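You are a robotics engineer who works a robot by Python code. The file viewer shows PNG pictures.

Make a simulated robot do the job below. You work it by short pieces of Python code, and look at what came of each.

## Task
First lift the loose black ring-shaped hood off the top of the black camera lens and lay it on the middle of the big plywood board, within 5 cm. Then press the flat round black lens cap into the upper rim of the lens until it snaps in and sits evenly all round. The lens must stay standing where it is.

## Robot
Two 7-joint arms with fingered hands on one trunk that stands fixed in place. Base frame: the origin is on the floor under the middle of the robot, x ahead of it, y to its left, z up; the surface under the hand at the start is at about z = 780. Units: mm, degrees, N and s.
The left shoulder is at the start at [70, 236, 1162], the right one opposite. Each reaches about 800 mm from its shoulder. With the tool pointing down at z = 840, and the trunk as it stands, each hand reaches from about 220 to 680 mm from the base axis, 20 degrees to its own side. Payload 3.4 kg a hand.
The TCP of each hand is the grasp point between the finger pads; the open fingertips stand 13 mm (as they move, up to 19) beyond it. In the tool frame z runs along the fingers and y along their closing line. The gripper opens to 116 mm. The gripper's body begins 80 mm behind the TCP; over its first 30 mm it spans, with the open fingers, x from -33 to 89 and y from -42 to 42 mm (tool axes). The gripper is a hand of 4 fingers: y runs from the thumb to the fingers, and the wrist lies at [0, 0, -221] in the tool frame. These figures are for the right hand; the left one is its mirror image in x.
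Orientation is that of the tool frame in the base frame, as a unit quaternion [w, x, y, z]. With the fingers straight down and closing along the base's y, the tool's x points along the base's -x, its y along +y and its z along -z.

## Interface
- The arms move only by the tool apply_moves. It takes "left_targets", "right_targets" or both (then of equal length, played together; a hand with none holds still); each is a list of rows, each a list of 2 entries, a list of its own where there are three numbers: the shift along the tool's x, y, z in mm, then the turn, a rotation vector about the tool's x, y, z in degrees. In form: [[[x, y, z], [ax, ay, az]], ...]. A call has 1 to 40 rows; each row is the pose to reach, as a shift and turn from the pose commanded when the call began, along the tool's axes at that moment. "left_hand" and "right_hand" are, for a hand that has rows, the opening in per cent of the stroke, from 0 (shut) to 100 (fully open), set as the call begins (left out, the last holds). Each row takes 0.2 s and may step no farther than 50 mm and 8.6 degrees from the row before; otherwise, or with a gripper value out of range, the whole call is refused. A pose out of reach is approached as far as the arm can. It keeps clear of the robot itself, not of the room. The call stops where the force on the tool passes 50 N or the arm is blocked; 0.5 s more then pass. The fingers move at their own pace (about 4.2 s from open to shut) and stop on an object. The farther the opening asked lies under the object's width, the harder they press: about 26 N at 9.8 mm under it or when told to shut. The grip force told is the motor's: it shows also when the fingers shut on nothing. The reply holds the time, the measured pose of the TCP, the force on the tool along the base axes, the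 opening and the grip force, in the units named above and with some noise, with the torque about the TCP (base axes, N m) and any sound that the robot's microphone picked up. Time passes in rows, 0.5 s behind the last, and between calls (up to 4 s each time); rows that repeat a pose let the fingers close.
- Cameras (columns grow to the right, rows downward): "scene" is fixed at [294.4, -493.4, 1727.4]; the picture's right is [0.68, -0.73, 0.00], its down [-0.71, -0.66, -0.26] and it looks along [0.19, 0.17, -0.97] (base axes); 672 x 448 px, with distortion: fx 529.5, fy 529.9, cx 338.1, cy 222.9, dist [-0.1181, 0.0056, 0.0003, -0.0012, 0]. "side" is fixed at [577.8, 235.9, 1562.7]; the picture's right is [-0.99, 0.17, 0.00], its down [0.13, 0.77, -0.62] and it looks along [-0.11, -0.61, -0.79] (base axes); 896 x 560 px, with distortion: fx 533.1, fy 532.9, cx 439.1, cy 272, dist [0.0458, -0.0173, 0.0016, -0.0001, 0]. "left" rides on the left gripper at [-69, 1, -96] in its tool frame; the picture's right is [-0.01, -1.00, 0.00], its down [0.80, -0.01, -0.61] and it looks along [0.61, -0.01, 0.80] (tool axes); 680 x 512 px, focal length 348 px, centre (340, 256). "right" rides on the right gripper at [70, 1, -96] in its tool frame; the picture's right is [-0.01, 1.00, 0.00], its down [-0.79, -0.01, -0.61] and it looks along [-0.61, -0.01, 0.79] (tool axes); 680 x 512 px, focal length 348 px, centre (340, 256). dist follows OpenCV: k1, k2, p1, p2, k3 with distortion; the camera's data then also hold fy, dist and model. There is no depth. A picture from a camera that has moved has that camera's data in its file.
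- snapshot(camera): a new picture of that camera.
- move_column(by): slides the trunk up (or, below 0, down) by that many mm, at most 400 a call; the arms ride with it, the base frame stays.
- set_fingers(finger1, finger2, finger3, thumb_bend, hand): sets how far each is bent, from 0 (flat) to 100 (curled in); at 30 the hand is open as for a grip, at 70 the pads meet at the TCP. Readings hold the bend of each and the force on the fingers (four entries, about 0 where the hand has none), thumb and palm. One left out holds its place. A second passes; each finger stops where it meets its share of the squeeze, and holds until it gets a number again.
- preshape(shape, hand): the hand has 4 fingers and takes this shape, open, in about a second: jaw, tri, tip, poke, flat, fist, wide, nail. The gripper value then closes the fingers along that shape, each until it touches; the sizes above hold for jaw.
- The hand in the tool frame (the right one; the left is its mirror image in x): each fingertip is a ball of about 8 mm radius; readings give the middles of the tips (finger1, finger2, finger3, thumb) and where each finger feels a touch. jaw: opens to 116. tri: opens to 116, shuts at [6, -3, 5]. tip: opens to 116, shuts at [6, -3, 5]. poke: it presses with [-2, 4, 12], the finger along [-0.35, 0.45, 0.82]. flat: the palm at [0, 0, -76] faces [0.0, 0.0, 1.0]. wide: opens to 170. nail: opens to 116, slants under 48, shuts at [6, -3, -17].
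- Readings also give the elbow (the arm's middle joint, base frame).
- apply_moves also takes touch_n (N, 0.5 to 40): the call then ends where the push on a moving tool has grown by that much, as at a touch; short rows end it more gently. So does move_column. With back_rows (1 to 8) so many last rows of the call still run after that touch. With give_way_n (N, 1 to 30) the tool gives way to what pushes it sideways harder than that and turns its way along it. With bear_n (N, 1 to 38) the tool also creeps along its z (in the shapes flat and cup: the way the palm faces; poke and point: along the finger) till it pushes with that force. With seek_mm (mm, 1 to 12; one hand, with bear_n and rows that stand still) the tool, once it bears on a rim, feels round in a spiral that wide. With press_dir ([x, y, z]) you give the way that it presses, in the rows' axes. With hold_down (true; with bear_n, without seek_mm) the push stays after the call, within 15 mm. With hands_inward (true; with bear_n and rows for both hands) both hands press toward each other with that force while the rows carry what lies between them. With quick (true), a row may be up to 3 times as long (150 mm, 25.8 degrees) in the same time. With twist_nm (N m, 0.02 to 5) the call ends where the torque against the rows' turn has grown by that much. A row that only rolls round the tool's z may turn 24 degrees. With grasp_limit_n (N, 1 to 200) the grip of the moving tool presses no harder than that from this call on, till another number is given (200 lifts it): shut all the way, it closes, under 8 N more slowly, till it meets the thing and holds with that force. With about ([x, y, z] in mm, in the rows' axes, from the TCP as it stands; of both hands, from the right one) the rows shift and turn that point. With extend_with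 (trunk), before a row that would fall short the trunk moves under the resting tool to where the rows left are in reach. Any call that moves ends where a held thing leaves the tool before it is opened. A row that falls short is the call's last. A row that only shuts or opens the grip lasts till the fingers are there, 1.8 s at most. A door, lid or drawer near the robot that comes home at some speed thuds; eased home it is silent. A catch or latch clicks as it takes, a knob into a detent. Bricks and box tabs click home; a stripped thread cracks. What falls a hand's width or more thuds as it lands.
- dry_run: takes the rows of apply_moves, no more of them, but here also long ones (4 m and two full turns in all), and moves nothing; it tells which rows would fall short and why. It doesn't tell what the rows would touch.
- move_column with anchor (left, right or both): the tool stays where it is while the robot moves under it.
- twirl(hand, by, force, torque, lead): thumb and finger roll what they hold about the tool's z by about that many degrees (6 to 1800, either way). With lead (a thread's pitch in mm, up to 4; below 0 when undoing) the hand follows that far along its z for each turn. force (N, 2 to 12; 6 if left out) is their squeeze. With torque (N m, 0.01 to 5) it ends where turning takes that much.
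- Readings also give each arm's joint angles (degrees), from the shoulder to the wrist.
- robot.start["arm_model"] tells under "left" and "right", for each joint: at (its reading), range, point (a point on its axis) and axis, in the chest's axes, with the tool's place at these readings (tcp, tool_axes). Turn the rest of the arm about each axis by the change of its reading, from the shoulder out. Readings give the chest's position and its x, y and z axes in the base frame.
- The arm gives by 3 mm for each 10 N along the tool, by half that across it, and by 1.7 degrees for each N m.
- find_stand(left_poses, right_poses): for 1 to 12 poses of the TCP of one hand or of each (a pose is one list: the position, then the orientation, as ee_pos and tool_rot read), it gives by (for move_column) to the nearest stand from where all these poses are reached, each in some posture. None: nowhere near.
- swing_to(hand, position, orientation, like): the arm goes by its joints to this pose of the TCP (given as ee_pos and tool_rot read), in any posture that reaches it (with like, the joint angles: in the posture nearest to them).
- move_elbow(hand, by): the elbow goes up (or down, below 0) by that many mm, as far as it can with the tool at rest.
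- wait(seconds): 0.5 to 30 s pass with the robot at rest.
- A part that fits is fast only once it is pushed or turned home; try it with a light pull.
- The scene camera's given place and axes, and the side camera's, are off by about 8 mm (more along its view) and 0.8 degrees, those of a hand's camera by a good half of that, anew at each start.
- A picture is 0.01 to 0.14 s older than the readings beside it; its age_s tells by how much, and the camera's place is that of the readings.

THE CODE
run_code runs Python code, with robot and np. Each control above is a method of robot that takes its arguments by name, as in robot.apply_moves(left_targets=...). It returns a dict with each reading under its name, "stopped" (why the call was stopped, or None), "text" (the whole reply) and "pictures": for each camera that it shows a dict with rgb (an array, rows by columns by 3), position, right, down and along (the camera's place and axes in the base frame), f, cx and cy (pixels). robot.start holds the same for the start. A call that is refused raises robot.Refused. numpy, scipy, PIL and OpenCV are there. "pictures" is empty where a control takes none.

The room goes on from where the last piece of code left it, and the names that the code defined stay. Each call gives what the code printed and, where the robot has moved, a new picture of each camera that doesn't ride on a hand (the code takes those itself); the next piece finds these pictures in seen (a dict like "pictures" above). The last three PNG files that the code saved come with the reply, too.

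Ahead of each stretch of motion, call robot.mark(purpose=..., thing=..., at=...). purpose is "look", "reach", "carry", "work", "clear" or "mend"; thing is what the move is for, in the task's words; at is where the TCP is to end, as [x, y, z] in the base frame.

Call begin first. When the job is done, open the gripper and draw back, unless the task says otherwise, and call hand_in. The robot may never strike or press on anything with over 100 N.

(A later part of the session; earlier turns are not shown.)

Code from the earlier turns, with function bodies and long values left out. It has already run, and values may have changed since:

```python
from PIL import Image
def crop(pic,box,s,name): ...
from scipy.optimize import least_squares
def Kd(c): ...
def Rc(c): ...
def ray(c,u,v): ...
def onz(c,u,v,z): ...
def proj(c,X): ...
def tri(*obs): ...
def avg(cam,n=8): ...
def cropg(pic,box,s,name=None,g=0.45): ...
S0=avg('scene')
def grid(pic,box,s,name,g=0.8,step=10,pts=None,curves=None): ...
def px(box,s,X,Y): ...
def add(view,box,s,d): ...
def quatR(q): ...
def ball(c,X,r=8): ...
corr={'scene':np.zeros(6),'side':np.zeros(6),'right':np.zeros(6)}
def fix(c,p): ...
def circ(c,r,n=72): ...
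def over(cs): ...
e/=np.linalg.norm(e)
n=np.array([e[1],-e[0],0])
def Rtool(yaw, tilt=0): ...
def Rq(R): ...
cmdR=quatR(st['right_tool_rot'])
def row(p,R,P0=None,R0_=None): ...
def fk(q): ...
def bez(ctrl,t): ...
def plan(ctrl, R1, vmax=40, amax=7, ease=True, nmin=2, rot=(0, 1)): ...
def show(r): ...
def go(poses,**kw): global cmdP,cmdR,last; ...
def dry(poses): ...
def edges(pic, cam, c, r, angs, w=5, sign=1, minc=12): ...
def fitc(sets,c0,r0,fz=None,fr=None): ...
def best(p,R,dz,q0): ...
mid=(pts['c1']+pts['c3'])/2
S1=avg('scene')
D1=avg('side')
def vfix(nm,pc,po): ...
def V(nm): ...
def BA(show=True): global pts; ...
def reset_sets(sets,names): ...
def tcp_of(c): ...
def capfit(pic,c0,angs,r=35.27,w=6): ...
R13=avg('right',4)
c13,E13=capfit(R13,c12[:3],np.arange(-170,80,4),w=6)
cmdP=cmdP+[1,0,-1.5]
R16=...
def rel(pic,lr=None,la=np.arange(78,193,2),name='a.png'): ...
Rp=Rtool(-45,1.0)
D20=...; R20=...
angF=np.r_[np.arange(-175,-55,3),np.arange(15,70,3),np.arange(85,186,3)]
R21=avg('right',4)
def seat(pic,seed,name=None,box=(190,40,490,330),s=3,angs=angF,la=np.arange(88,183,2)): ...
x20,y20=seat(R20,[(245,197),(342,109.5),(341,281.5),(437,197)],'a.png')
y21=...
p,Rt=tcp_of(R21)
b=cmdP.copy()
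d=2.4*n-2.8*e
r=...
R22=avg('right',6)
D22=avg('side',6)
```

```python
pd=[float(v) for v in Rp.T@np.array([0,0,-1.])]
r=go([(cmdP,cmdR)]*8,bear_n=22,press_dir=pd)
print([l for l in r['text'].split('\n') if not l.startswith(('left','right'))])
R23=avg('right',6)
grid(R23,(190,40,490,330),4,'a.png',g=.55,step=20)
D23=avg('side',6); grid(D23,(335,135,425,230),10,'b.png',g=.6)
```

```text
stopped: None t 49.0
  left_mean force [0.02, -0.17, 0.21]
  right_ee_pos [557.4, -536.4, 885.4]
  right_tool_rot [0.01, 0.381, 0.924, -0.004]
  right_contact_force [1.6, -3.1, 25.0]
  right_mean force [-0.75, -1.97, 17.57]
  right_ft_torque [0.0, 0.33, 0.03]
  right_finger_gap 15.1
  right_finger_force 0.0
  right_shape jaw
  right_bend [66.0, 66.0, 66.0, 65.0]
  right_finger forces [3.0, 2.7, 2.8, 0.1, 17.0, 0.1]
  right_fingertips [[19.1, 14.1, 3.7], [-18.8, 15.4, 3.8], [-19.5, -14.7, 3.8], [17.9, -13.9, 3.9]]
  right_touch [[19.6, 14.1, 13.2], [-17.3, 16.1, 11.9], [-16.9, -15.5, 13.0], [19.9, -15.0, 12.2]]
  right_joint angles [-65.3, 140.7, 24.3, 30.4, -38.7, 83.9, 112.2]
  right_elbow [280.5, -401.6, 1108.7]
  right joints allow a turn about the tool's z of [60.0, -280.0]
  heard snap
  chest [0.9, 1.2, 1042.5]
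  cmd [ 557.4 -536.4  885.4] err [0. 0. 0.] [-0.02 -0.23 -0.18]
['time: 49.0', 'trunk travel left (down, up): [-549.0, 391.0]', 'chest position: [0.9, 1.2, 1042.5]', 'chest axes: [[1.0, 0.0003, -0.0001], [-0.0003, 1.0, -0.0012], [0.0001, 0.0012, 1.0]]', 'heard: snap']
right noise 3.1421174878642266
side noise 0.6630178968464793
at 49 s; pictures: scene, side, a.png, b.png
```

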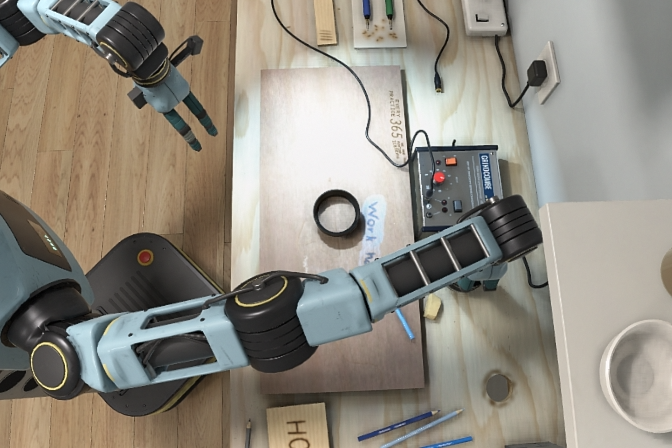

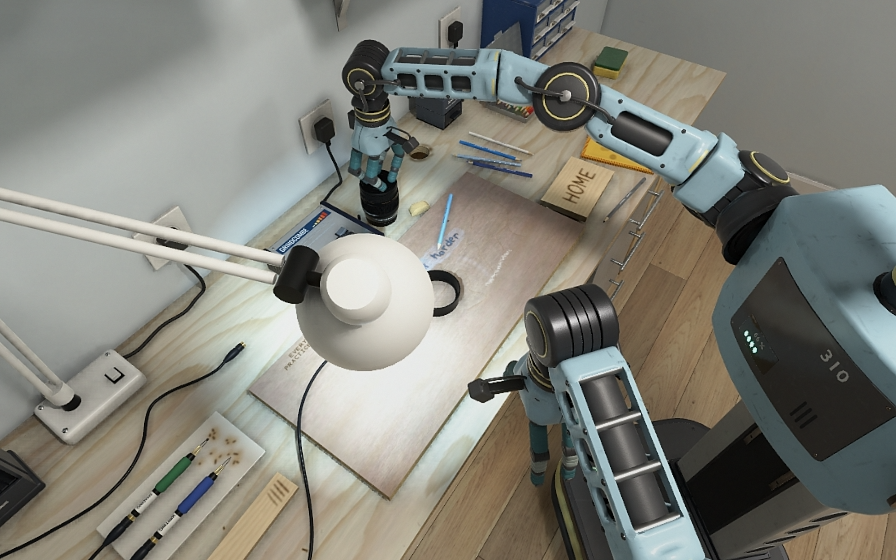

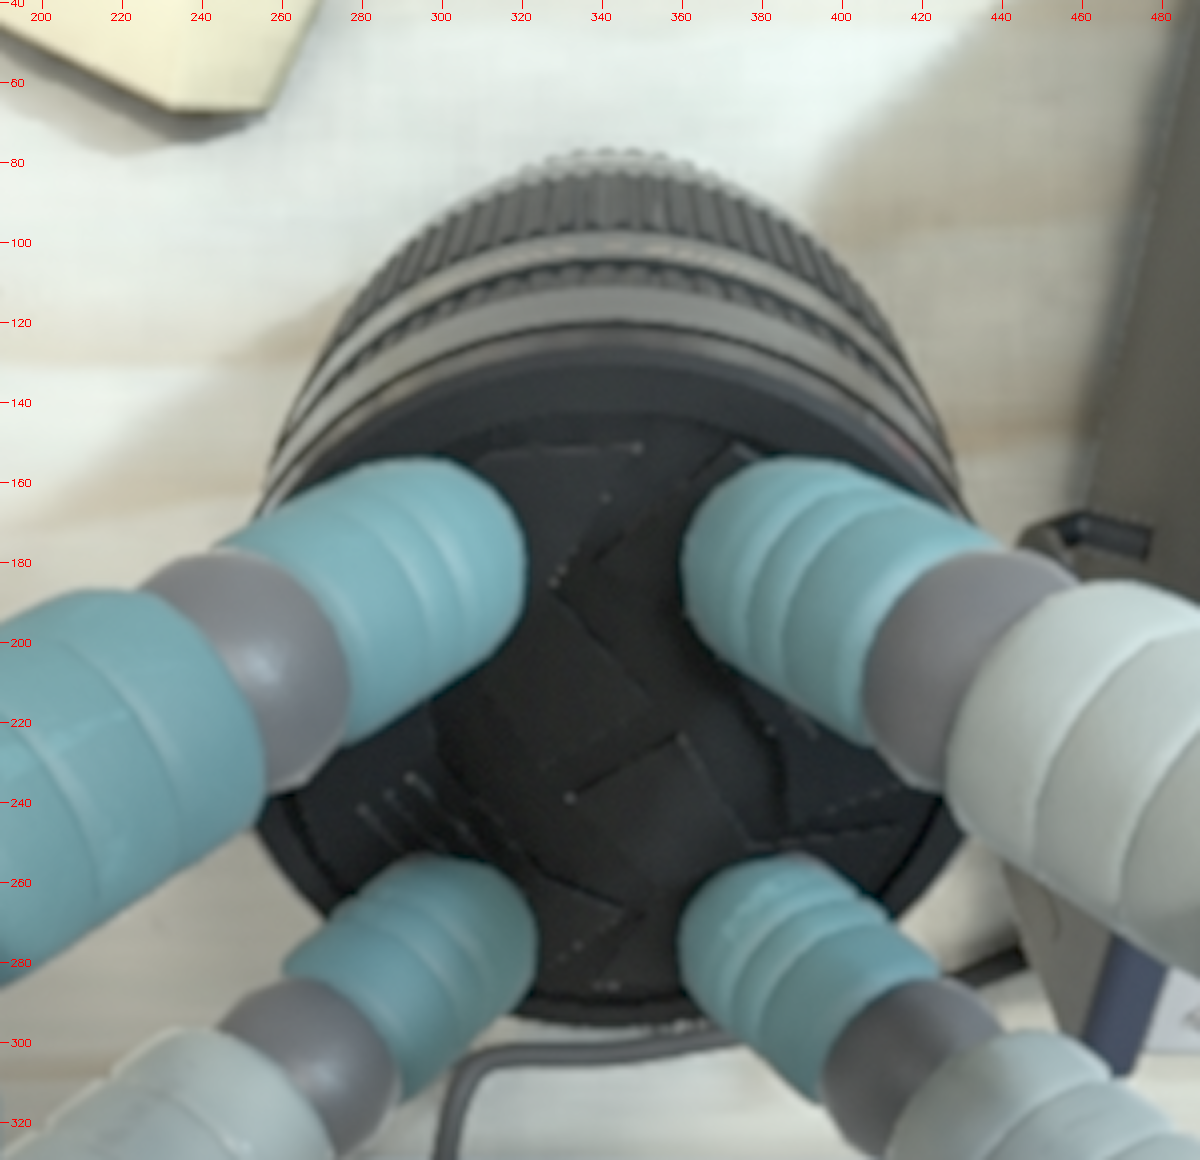

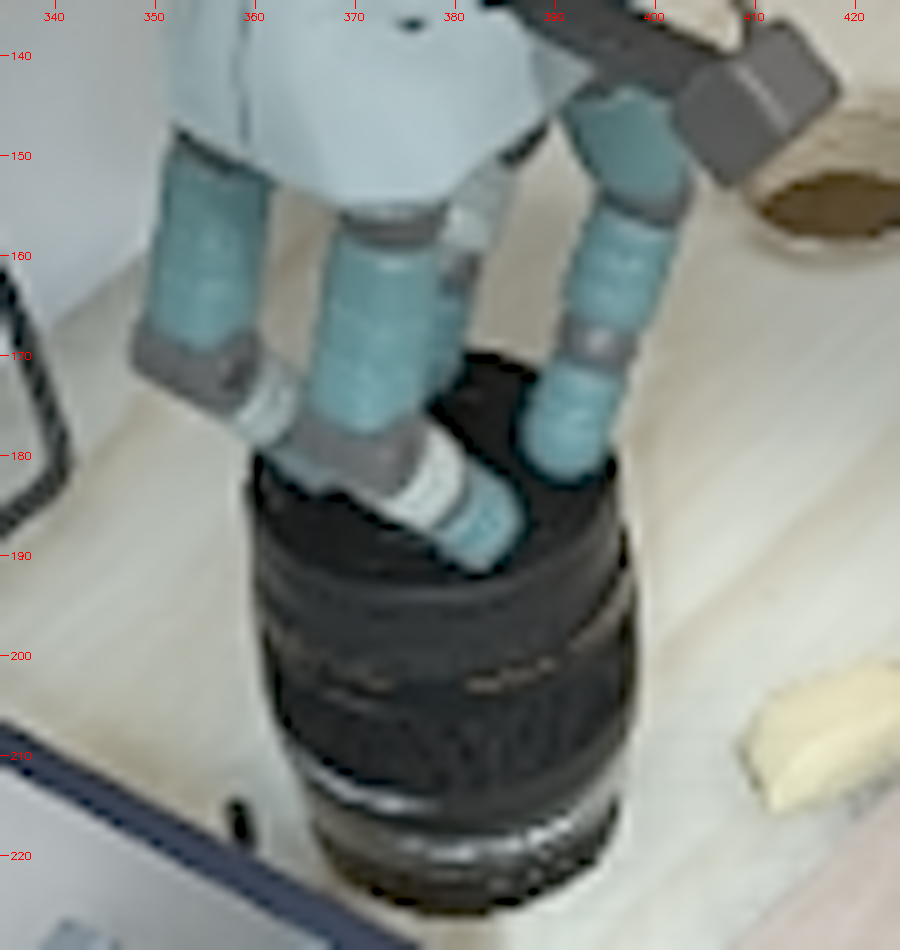

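```python
b=cmdP.copy()
r=go([(b+[0,0,z],Rp) for z in (1.5,3,4.5,6,7.5,9,11,14,18,21)])
cmdP=np.array(r['right_ee_pos'])
R24=avg('right',8)
grid(R24,(190,40,490,330),4,'a.png',g=.55,step=20)
D24=avg('side',8)
Image.fromarray(np.hstack([grid(d_,(350,155,410,230),8,None,g=.6) for d_ in (D20,D23,D24)])).save('b.png')
```

```text
stopped: None t 51.7
  right_ee_pos [559.0, -539.4, 895.4]
  right_tool_rot [0.011, 0.381, 0.925, -0.003]
  right_contact_force [0.6, 0.1, 0.4]
  right_ft_torque [0.01, 0.01, 0.02]
  right_finger_gap 13.9
  right_finger_force 0.0
  right_shape jaw
  right_bend [64.0, 65.0, 64.0, 65.0]
  right_finger forces [0.1, 0.0, 0.1, 0.0, 0.0, 0.1]
  right_fingertips [[19.2, 16.7, 5.7], [-18.4, 15.8, 5.3], [-18.7, -15.5, 5.3], [18.1, -16.4, 4.9]]
  right_joint angles [-63.6, 140.7, 23.8, 30.8, -38.8, 84.8, 112.2]
  right_elbow [278.9, -401.7, 1114.6]
  right joints allow a turn about the tool's z of [60.0, -280.0]
  chest [4.7, -2.2, 1041.4]
  cmd [ 557.4 -536.4  906.4] err [  1.6  -3.  -11. ] [-0.17 -0.3  -0.23]
right noise 3.0648609372202777
side noise 0.6907243342434091
at 52 s; pictures: scene, side, a.png, b.png
```

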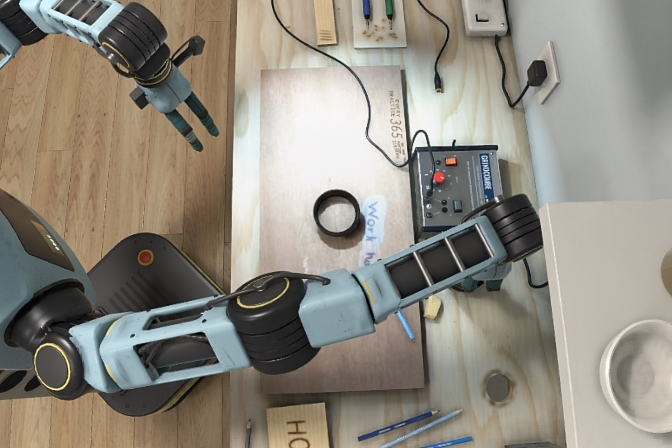

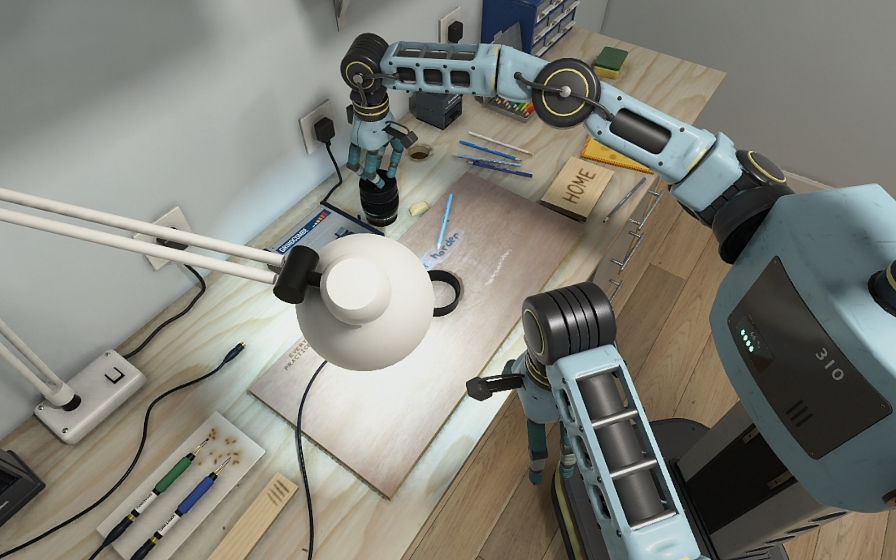

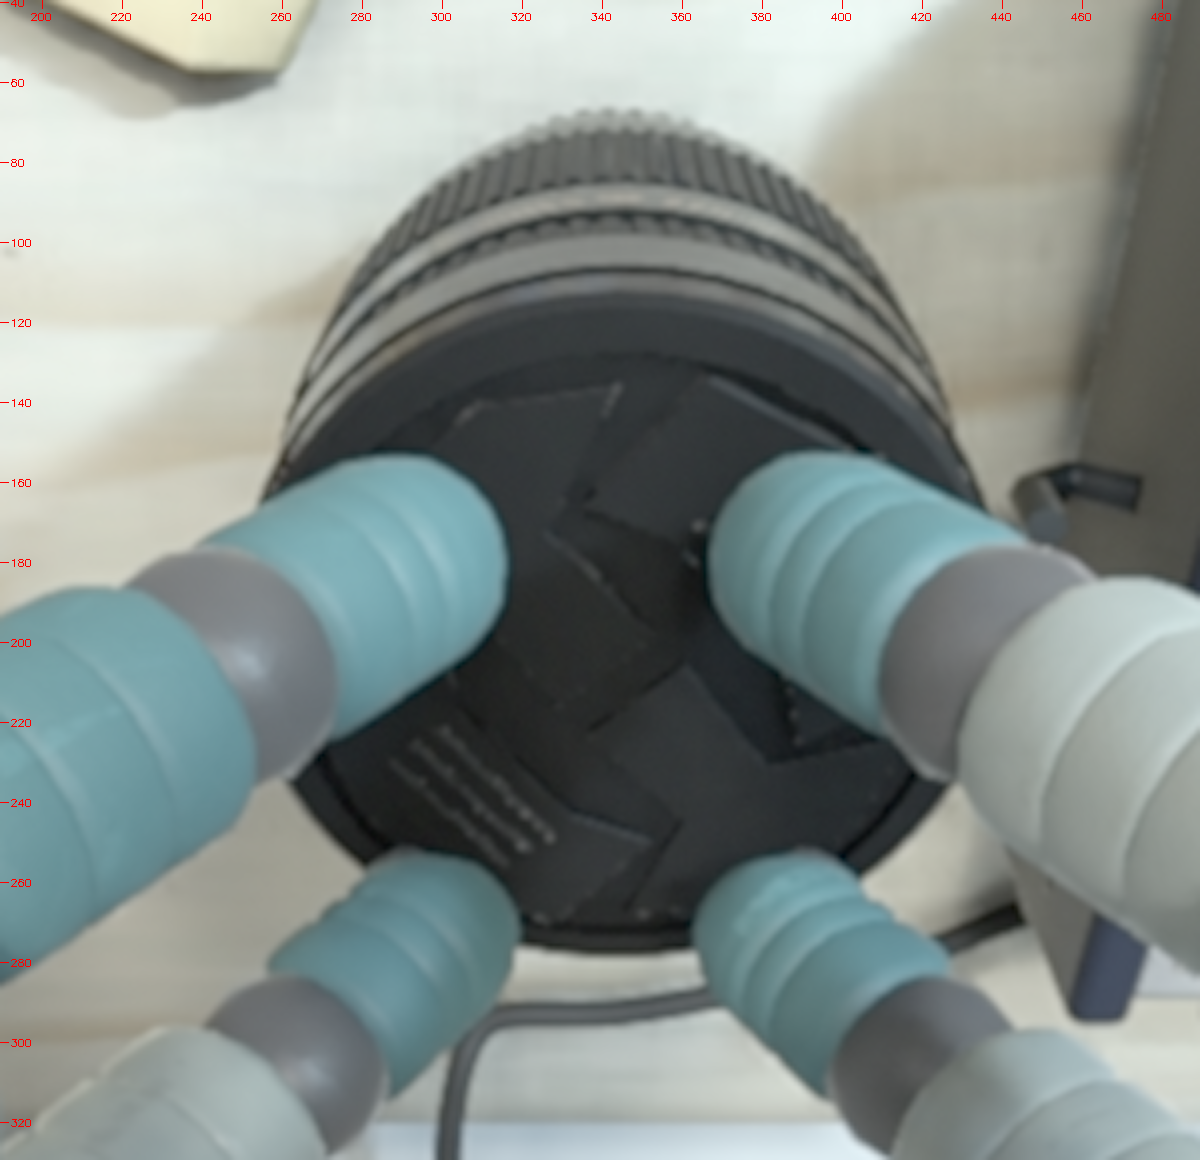

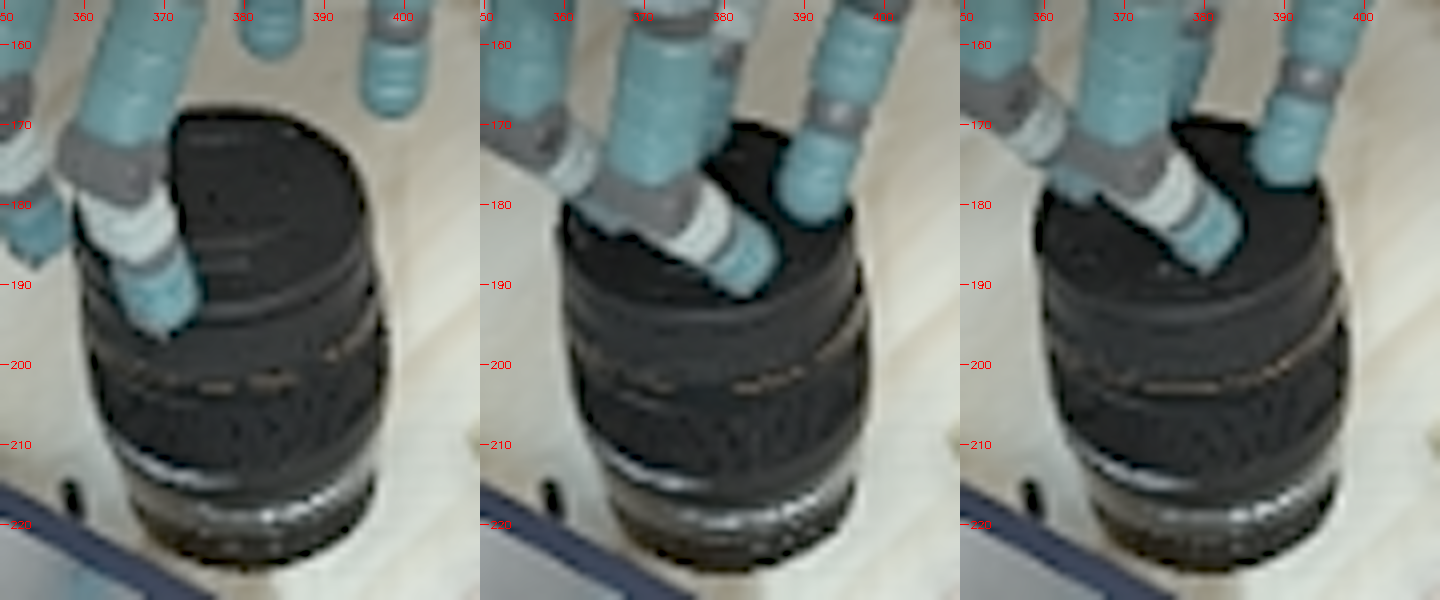

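```python
ang24=np.r_[np.arange(-105,-82,2),np.arange(-58,-35,2),np.arange(-5,12,2),np.arange(92,180,3)]
x24,y24=seat(R24,[(345,112),(345,277.5),(270,246),(417,246),(290,129)],'a.png',angs=ang24,la=np.arange(88,183,2))
def heights(pic,x,y,angs,r=35.27,w=1.5,sign=1):
    c=fix(pic,corr['right']);o=[]
    for a in angs:
        E=edges(pic,c,y[:3],r,[a-3,a-1,a+1,a+3],w=w,sign=sign)
        if len(E)==0: continue
        s=least_squares(lambda h:[np.linalg.norm(onz(c,*uv,x[2]+h[0])[:2]-x[:2])-r for uv in E],[4.]);o.append((a,round(float(s.x[0]),1)))
    return o
A_=[-95,-85,-52,-42,5,100,115,135,155,170]
print('before',heights(R20,x20,y20,A_,w=2)); print('after ',heights(R24,x24,y24,A_))
# flange thickness and level reference from the cap lying on the table
c=fix(R13,corr['right']);E=edges(R13,c,c13[:3],35.27,np.r_[np.arange(-130,40,3),np.arange(100,171,3)],w=3);yt=fitc([(c,E)],c13[:3],35.27,fr=35.27)
print('table',heights(R13,yt,yt,A_))
c=fix(R16,corr['right']);E=edges(R16,c,np.array([563.01,-538.72,894.5]),35.27,np.arange(100,171,3),w=2.5);yn=fitc([(c,E)],np.array([563.01,-538.72,894.5]),35.27,fr=35.27,fz=894.5)
print('flange',heights(R16,yn,yn[:3]-[0,0,4.5],[110,135,160],sign=-1,w=2.5))
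```

```text
fit [ 562.33 -539.65  871.28   35.27] med res 0.1 n,e 779.2 15.0 7
fit [ 562.06 -539.06  872.86   35.27] med res 0.05 n,e 778.6 15.2 58
fit [ 562.07 -539.    872.92   35.27] med res 0.05 n,e 778.6 15.3 55
fit [ 562.39 -539.36  868.27   36.45] med res 0.01 n,e 779.1 15.3 50
fit [ 562.4  -539.38  868.21   36.45] med res 0.0 n,e 779.1 15.3 50
cap-lens n,e,z -0.5 0.03 4.7  cap in tool [-0.44  1.63 21.39]
before [(-95, 6.7), (-85, 6.8), (-52, 7.1), (-42, 7.0), (5, 6.6), (100, 3.3), (115, 3.4), (135, 3.3), (155, 3.6), (170, 3.9)]
after  [(-95, 4.1), (-52, 4.2), (-42, 4.2), (5, 4.2), (100, 2.6), (115, 2.8), (135, 2.9), (155, 2.7), (170, 2.7)]
fit [ 435.92 -611.47  787.79   35.27] med res 0.06 n,e 740.4 -125.1 77
table [(-95, -0.1), (-85, 0.0), (-52, 0.1), (-42, 0.2), (5, -0.3), (100, -1.2), (135, 0.2), (155, 0.1), (170, 0.2)]
fit [ 563.19 -538.51  894.5    35.27] med res 0.01 n,e 779.0 16.4 26
flange [(110, -4.6), (135, -4.5), (160, -4.8)]
at 52 s; pictures: a.png
```

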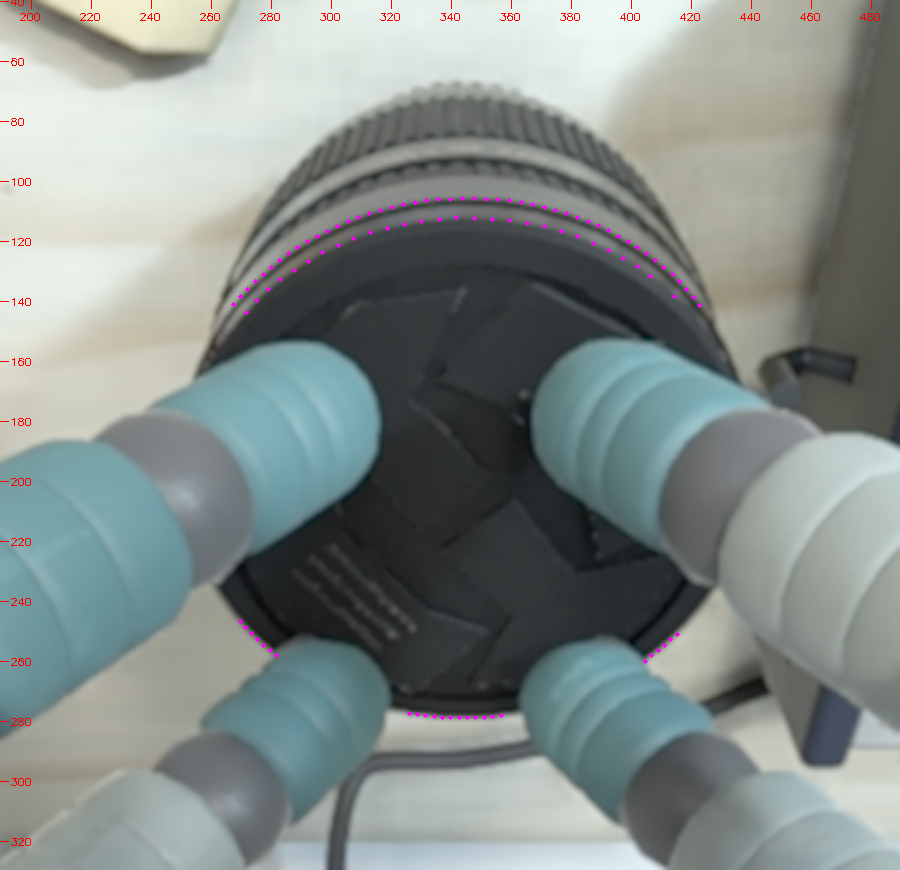

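```python
end=cmdP-150*n+[0,0,28]
robot.mark(purpose='clear',thing='black lens cap',at=[float(v) for v in end])
ps=plan([cmdP-25*n+[0,0,22],end],Rp,vmax=22)
r=go(ps,right_hand=100)
R25=avg('right',8);S25=avg('scene');D25=avg('side')
grid(R25,(0,0,680,512),1,'a.png',g=.7,step=40)
uv=proj(fix(R25,corr['right']),[562,-539,865])[0].astype(int)
grid(R25,(uv[0]-75,uv[1]-70,uv[0]+75,uv[1]+50),7,'b.png',g=.5,step=20)
Image.fromarray(np.vstack([np.hstack([grid(d_,(345,160,415,230),7,None,g=.6) for d_ in (D1,D25)]),np.hstack([grid(d_,(432,232,502,302),7,None,g=.6) for d_ in (S1,S25)])])).save('c.png')
```

```text
stopped: None t 55.0
  right_ee_pos [453.5, -434.3, 922.0]
  right_tool_rot [0.011, 0.381, 0.925, -0.003]
  right_contact_force [-0.1, -0.1, 0.4]
  right_ft_torque [0.02, 0.01, 0.02]
  right_finger_gap 115.8
  right_finger_force 0.0
  right_shape jaw
  right_bend [30.0, 30.0, 30.0, 30.0]
  right_finger forces [0.0, 0.1, 0.0, 0.1, 0.0, 0.0]
  right_fingertips [[19.6, 65.6, 4.9], [-19.0, 65.5, 4.9], [-19.4, -66.5, 4.9], [17.1, -66.6, 4.2]]
  right_joint angles [-16.7, 129.7, 6.4, 94.0, -53.2, 74.7, 142.5]
  right_elbow [147.0, -445.0, 1205.5]
  right joints allow a turn about the tool's z of [40.0, -320.0]
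  chest [3.3, -1.3, 1041.5]
  cmd [ 452.8 -433.5  923.4] err [ 0.7 -0.8 -1.4] [-0.17 -0.3  -0.23]
right noise 6.944680710356965
scene noise 0.6907869665829971
side noise 0.6900516551900028
at 55 s; pictures: scene, side, a.png, b.png, c.png
```

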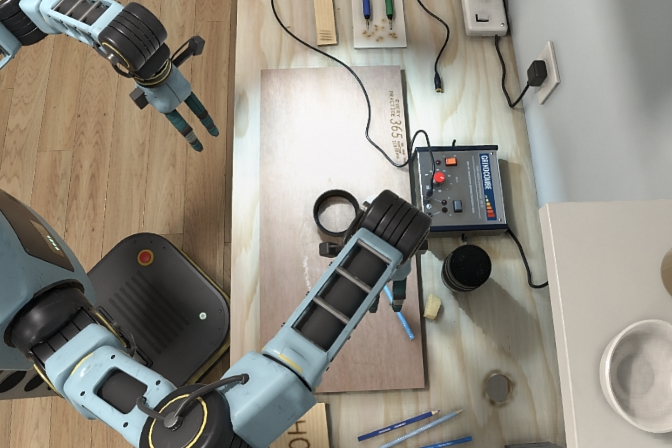

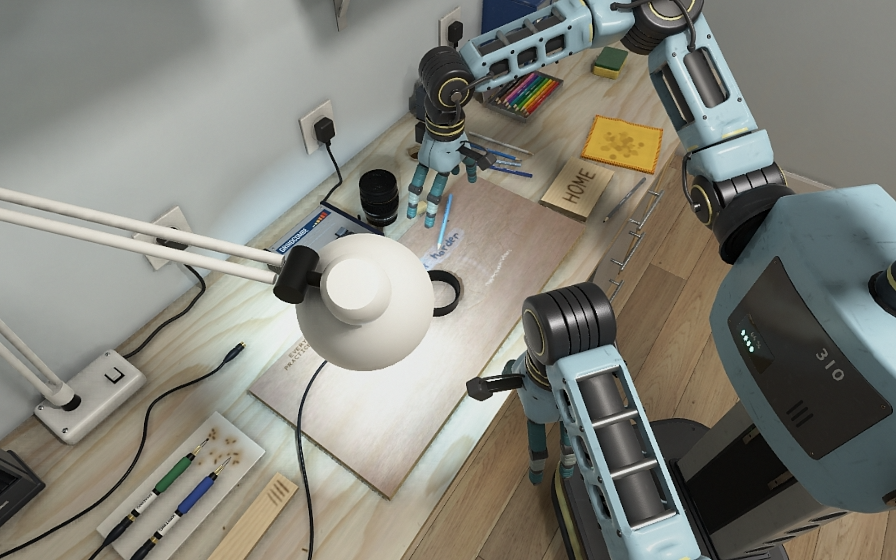

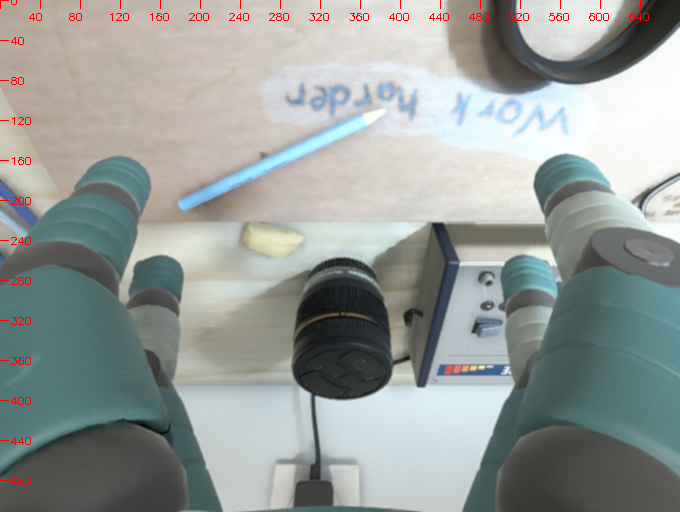

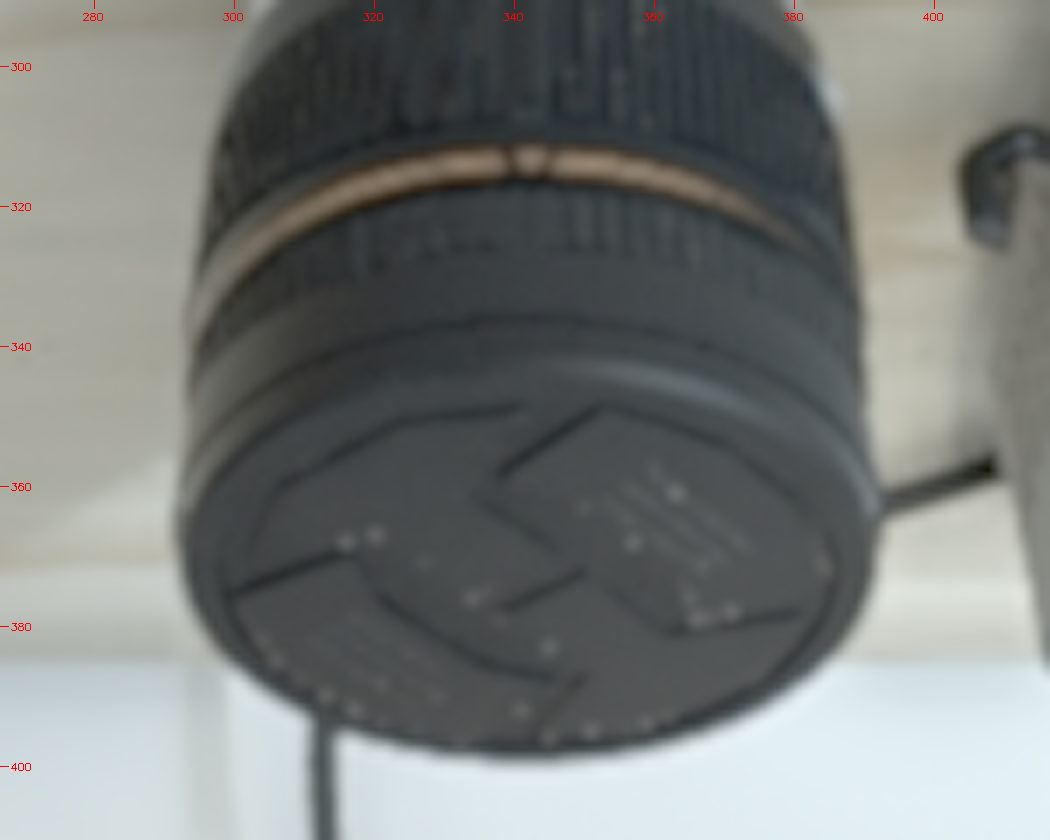

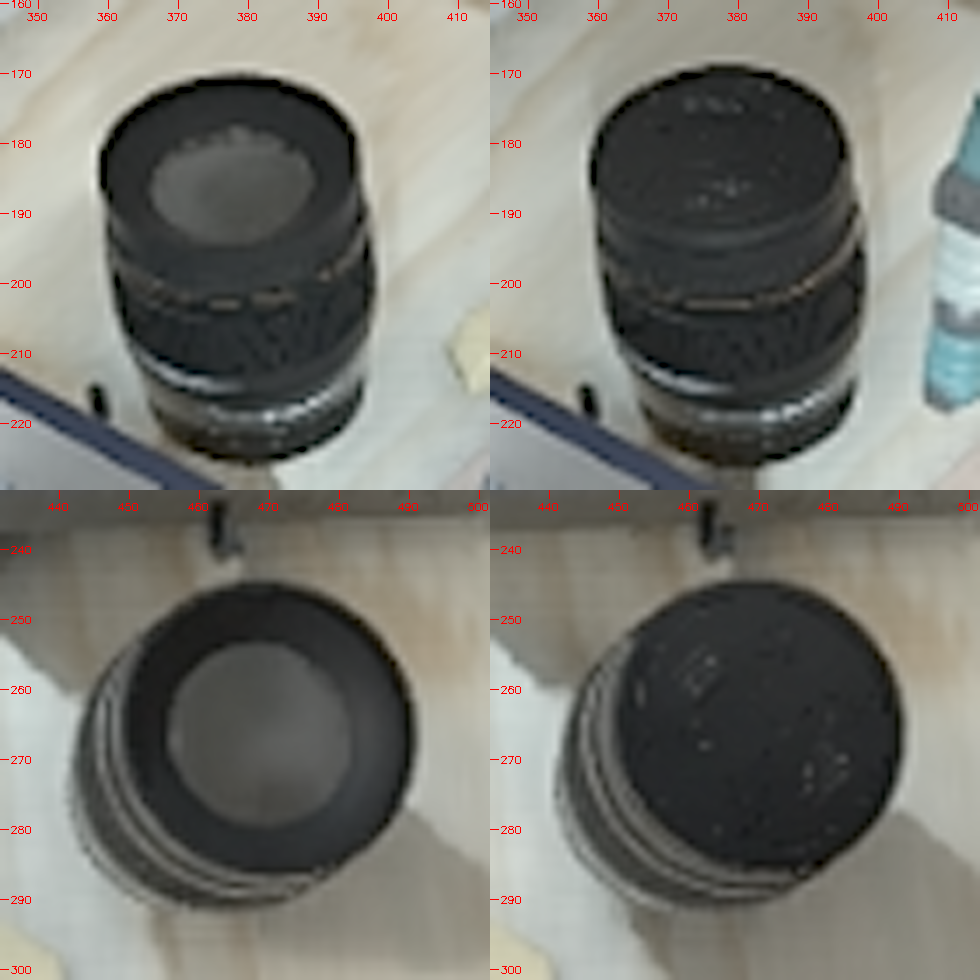

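```python
hc=onz(V('S'),336.5,212.5,825); print('hood',hc,'board middle',mid,'off',np.linalg.norm((hc-mid)[:2]))
c=fix(R25,corr['right'])
seam=[px((uv[0]-75,uv[1]-70),7,*p) for p in [(525,318),(400,331),(650,331),(300,370),(760,372)]]
xl=fitc([(c,np.array(seam))],np.array([562.4,-539.4,868.3]),35.8,fr=35.8,fz=868.3)
print('cap height over rim',heights(R25,xl,xl[:3]+[0,0,4.5],[-110,-95,-65,-45,-25,-5,15],w=3))
grid(R25,(uv[0]-75,uv[1]-70,uv[0]+75,uv[1]+50),7,'a.png',g=.5,step=20,curves=[proj(c,circ(xl[:3]+[0,0,4.5],35.27))])
diff=np.abs(S25['rgbf']/S25['rgbf'].mean()-S0['rgbf']/S0['rgbf'].mean()).mean(2)
Image.fromarray(np.clip(diff*400,0,255).astype(np.uint8)).resize((1344,896)).save('b.png')
```

```text
hood [ 487.47867386 -305.46742497  825.        ] board middle [ 487.99343799 -302.7454219   799.74021814] off 2.770249593250271
fit [ 563.02 -541.11  868.3    35.8 ] med res 0.07 n,e 780.8 14.5 7
cap height over rim [(-110, 4.0), (-95, 4.3), (-65, 4.6), (-45, 4.8), (-25, 4.7), (-5, 4.7), (15, 4.6)]
at 55 s; pictures: a.png, b.png
```

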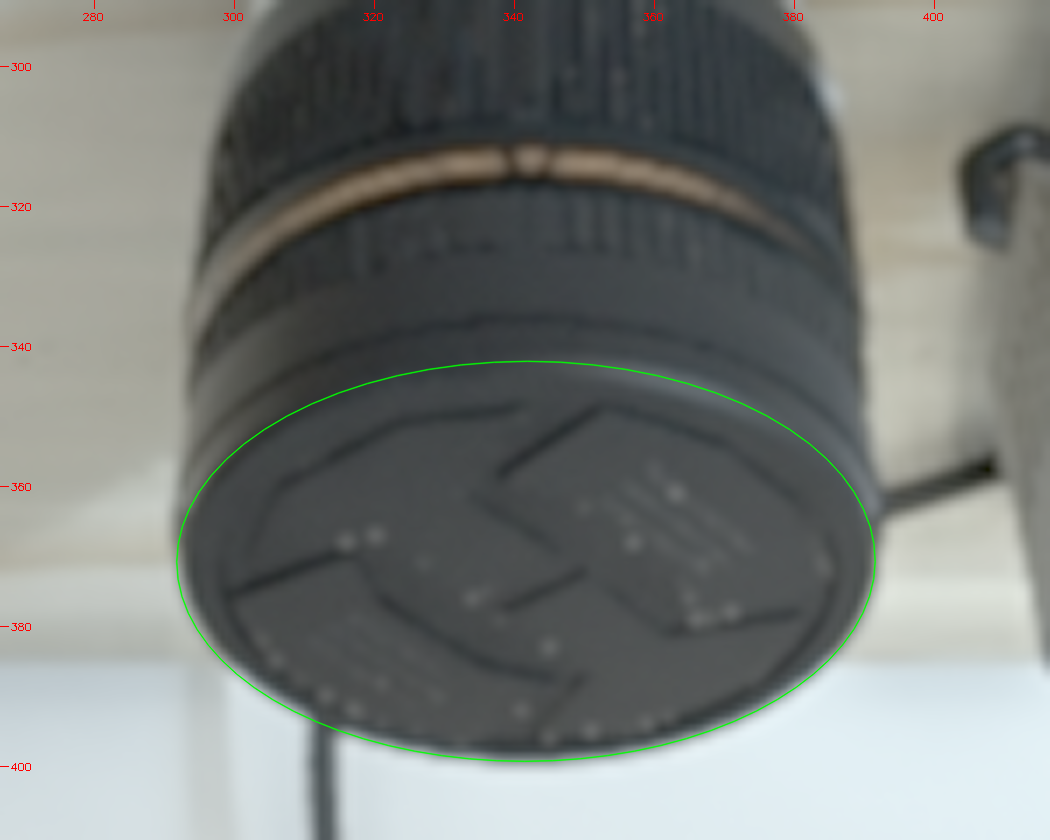

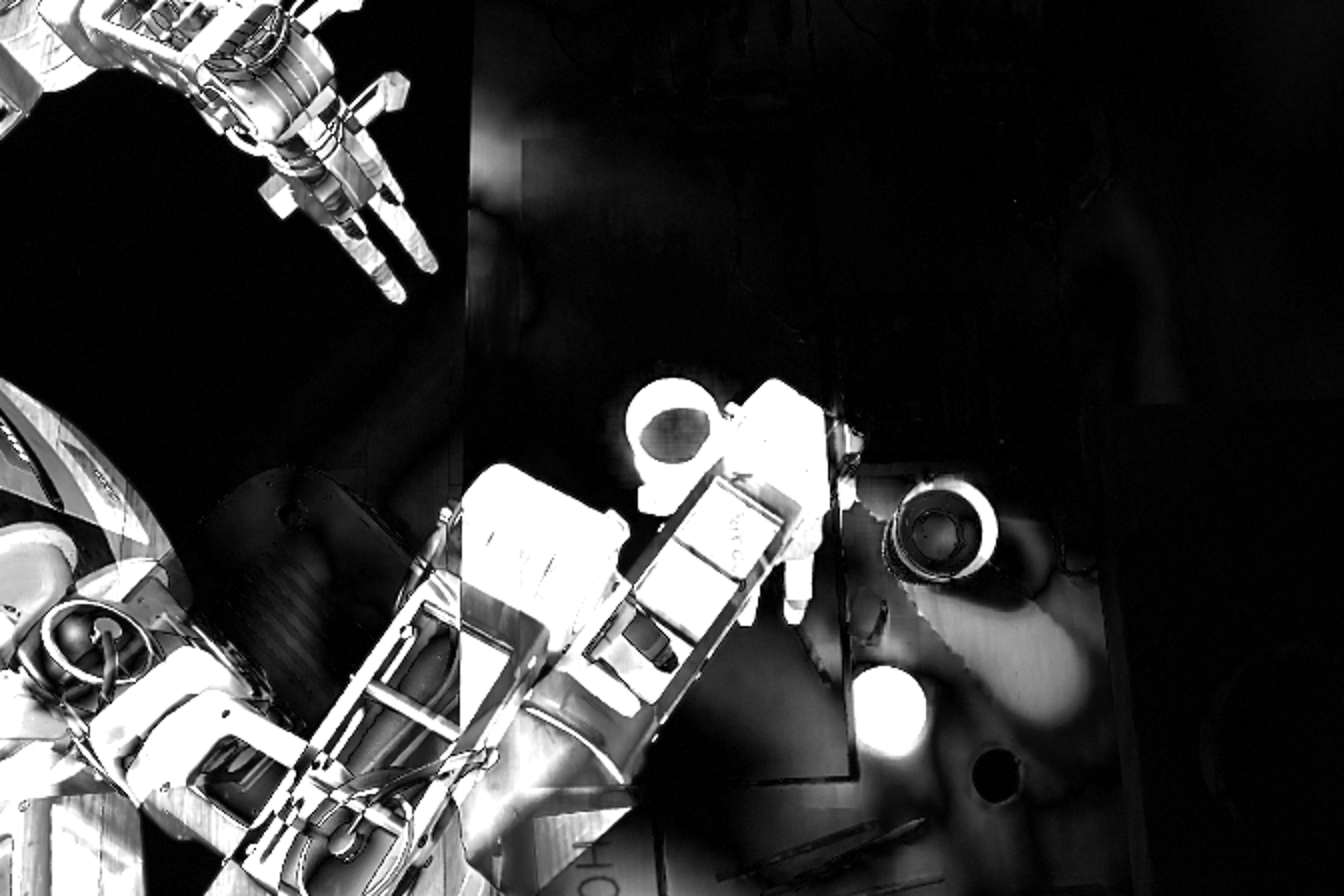

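Request:
hand_in()

```text
Handed in.
```

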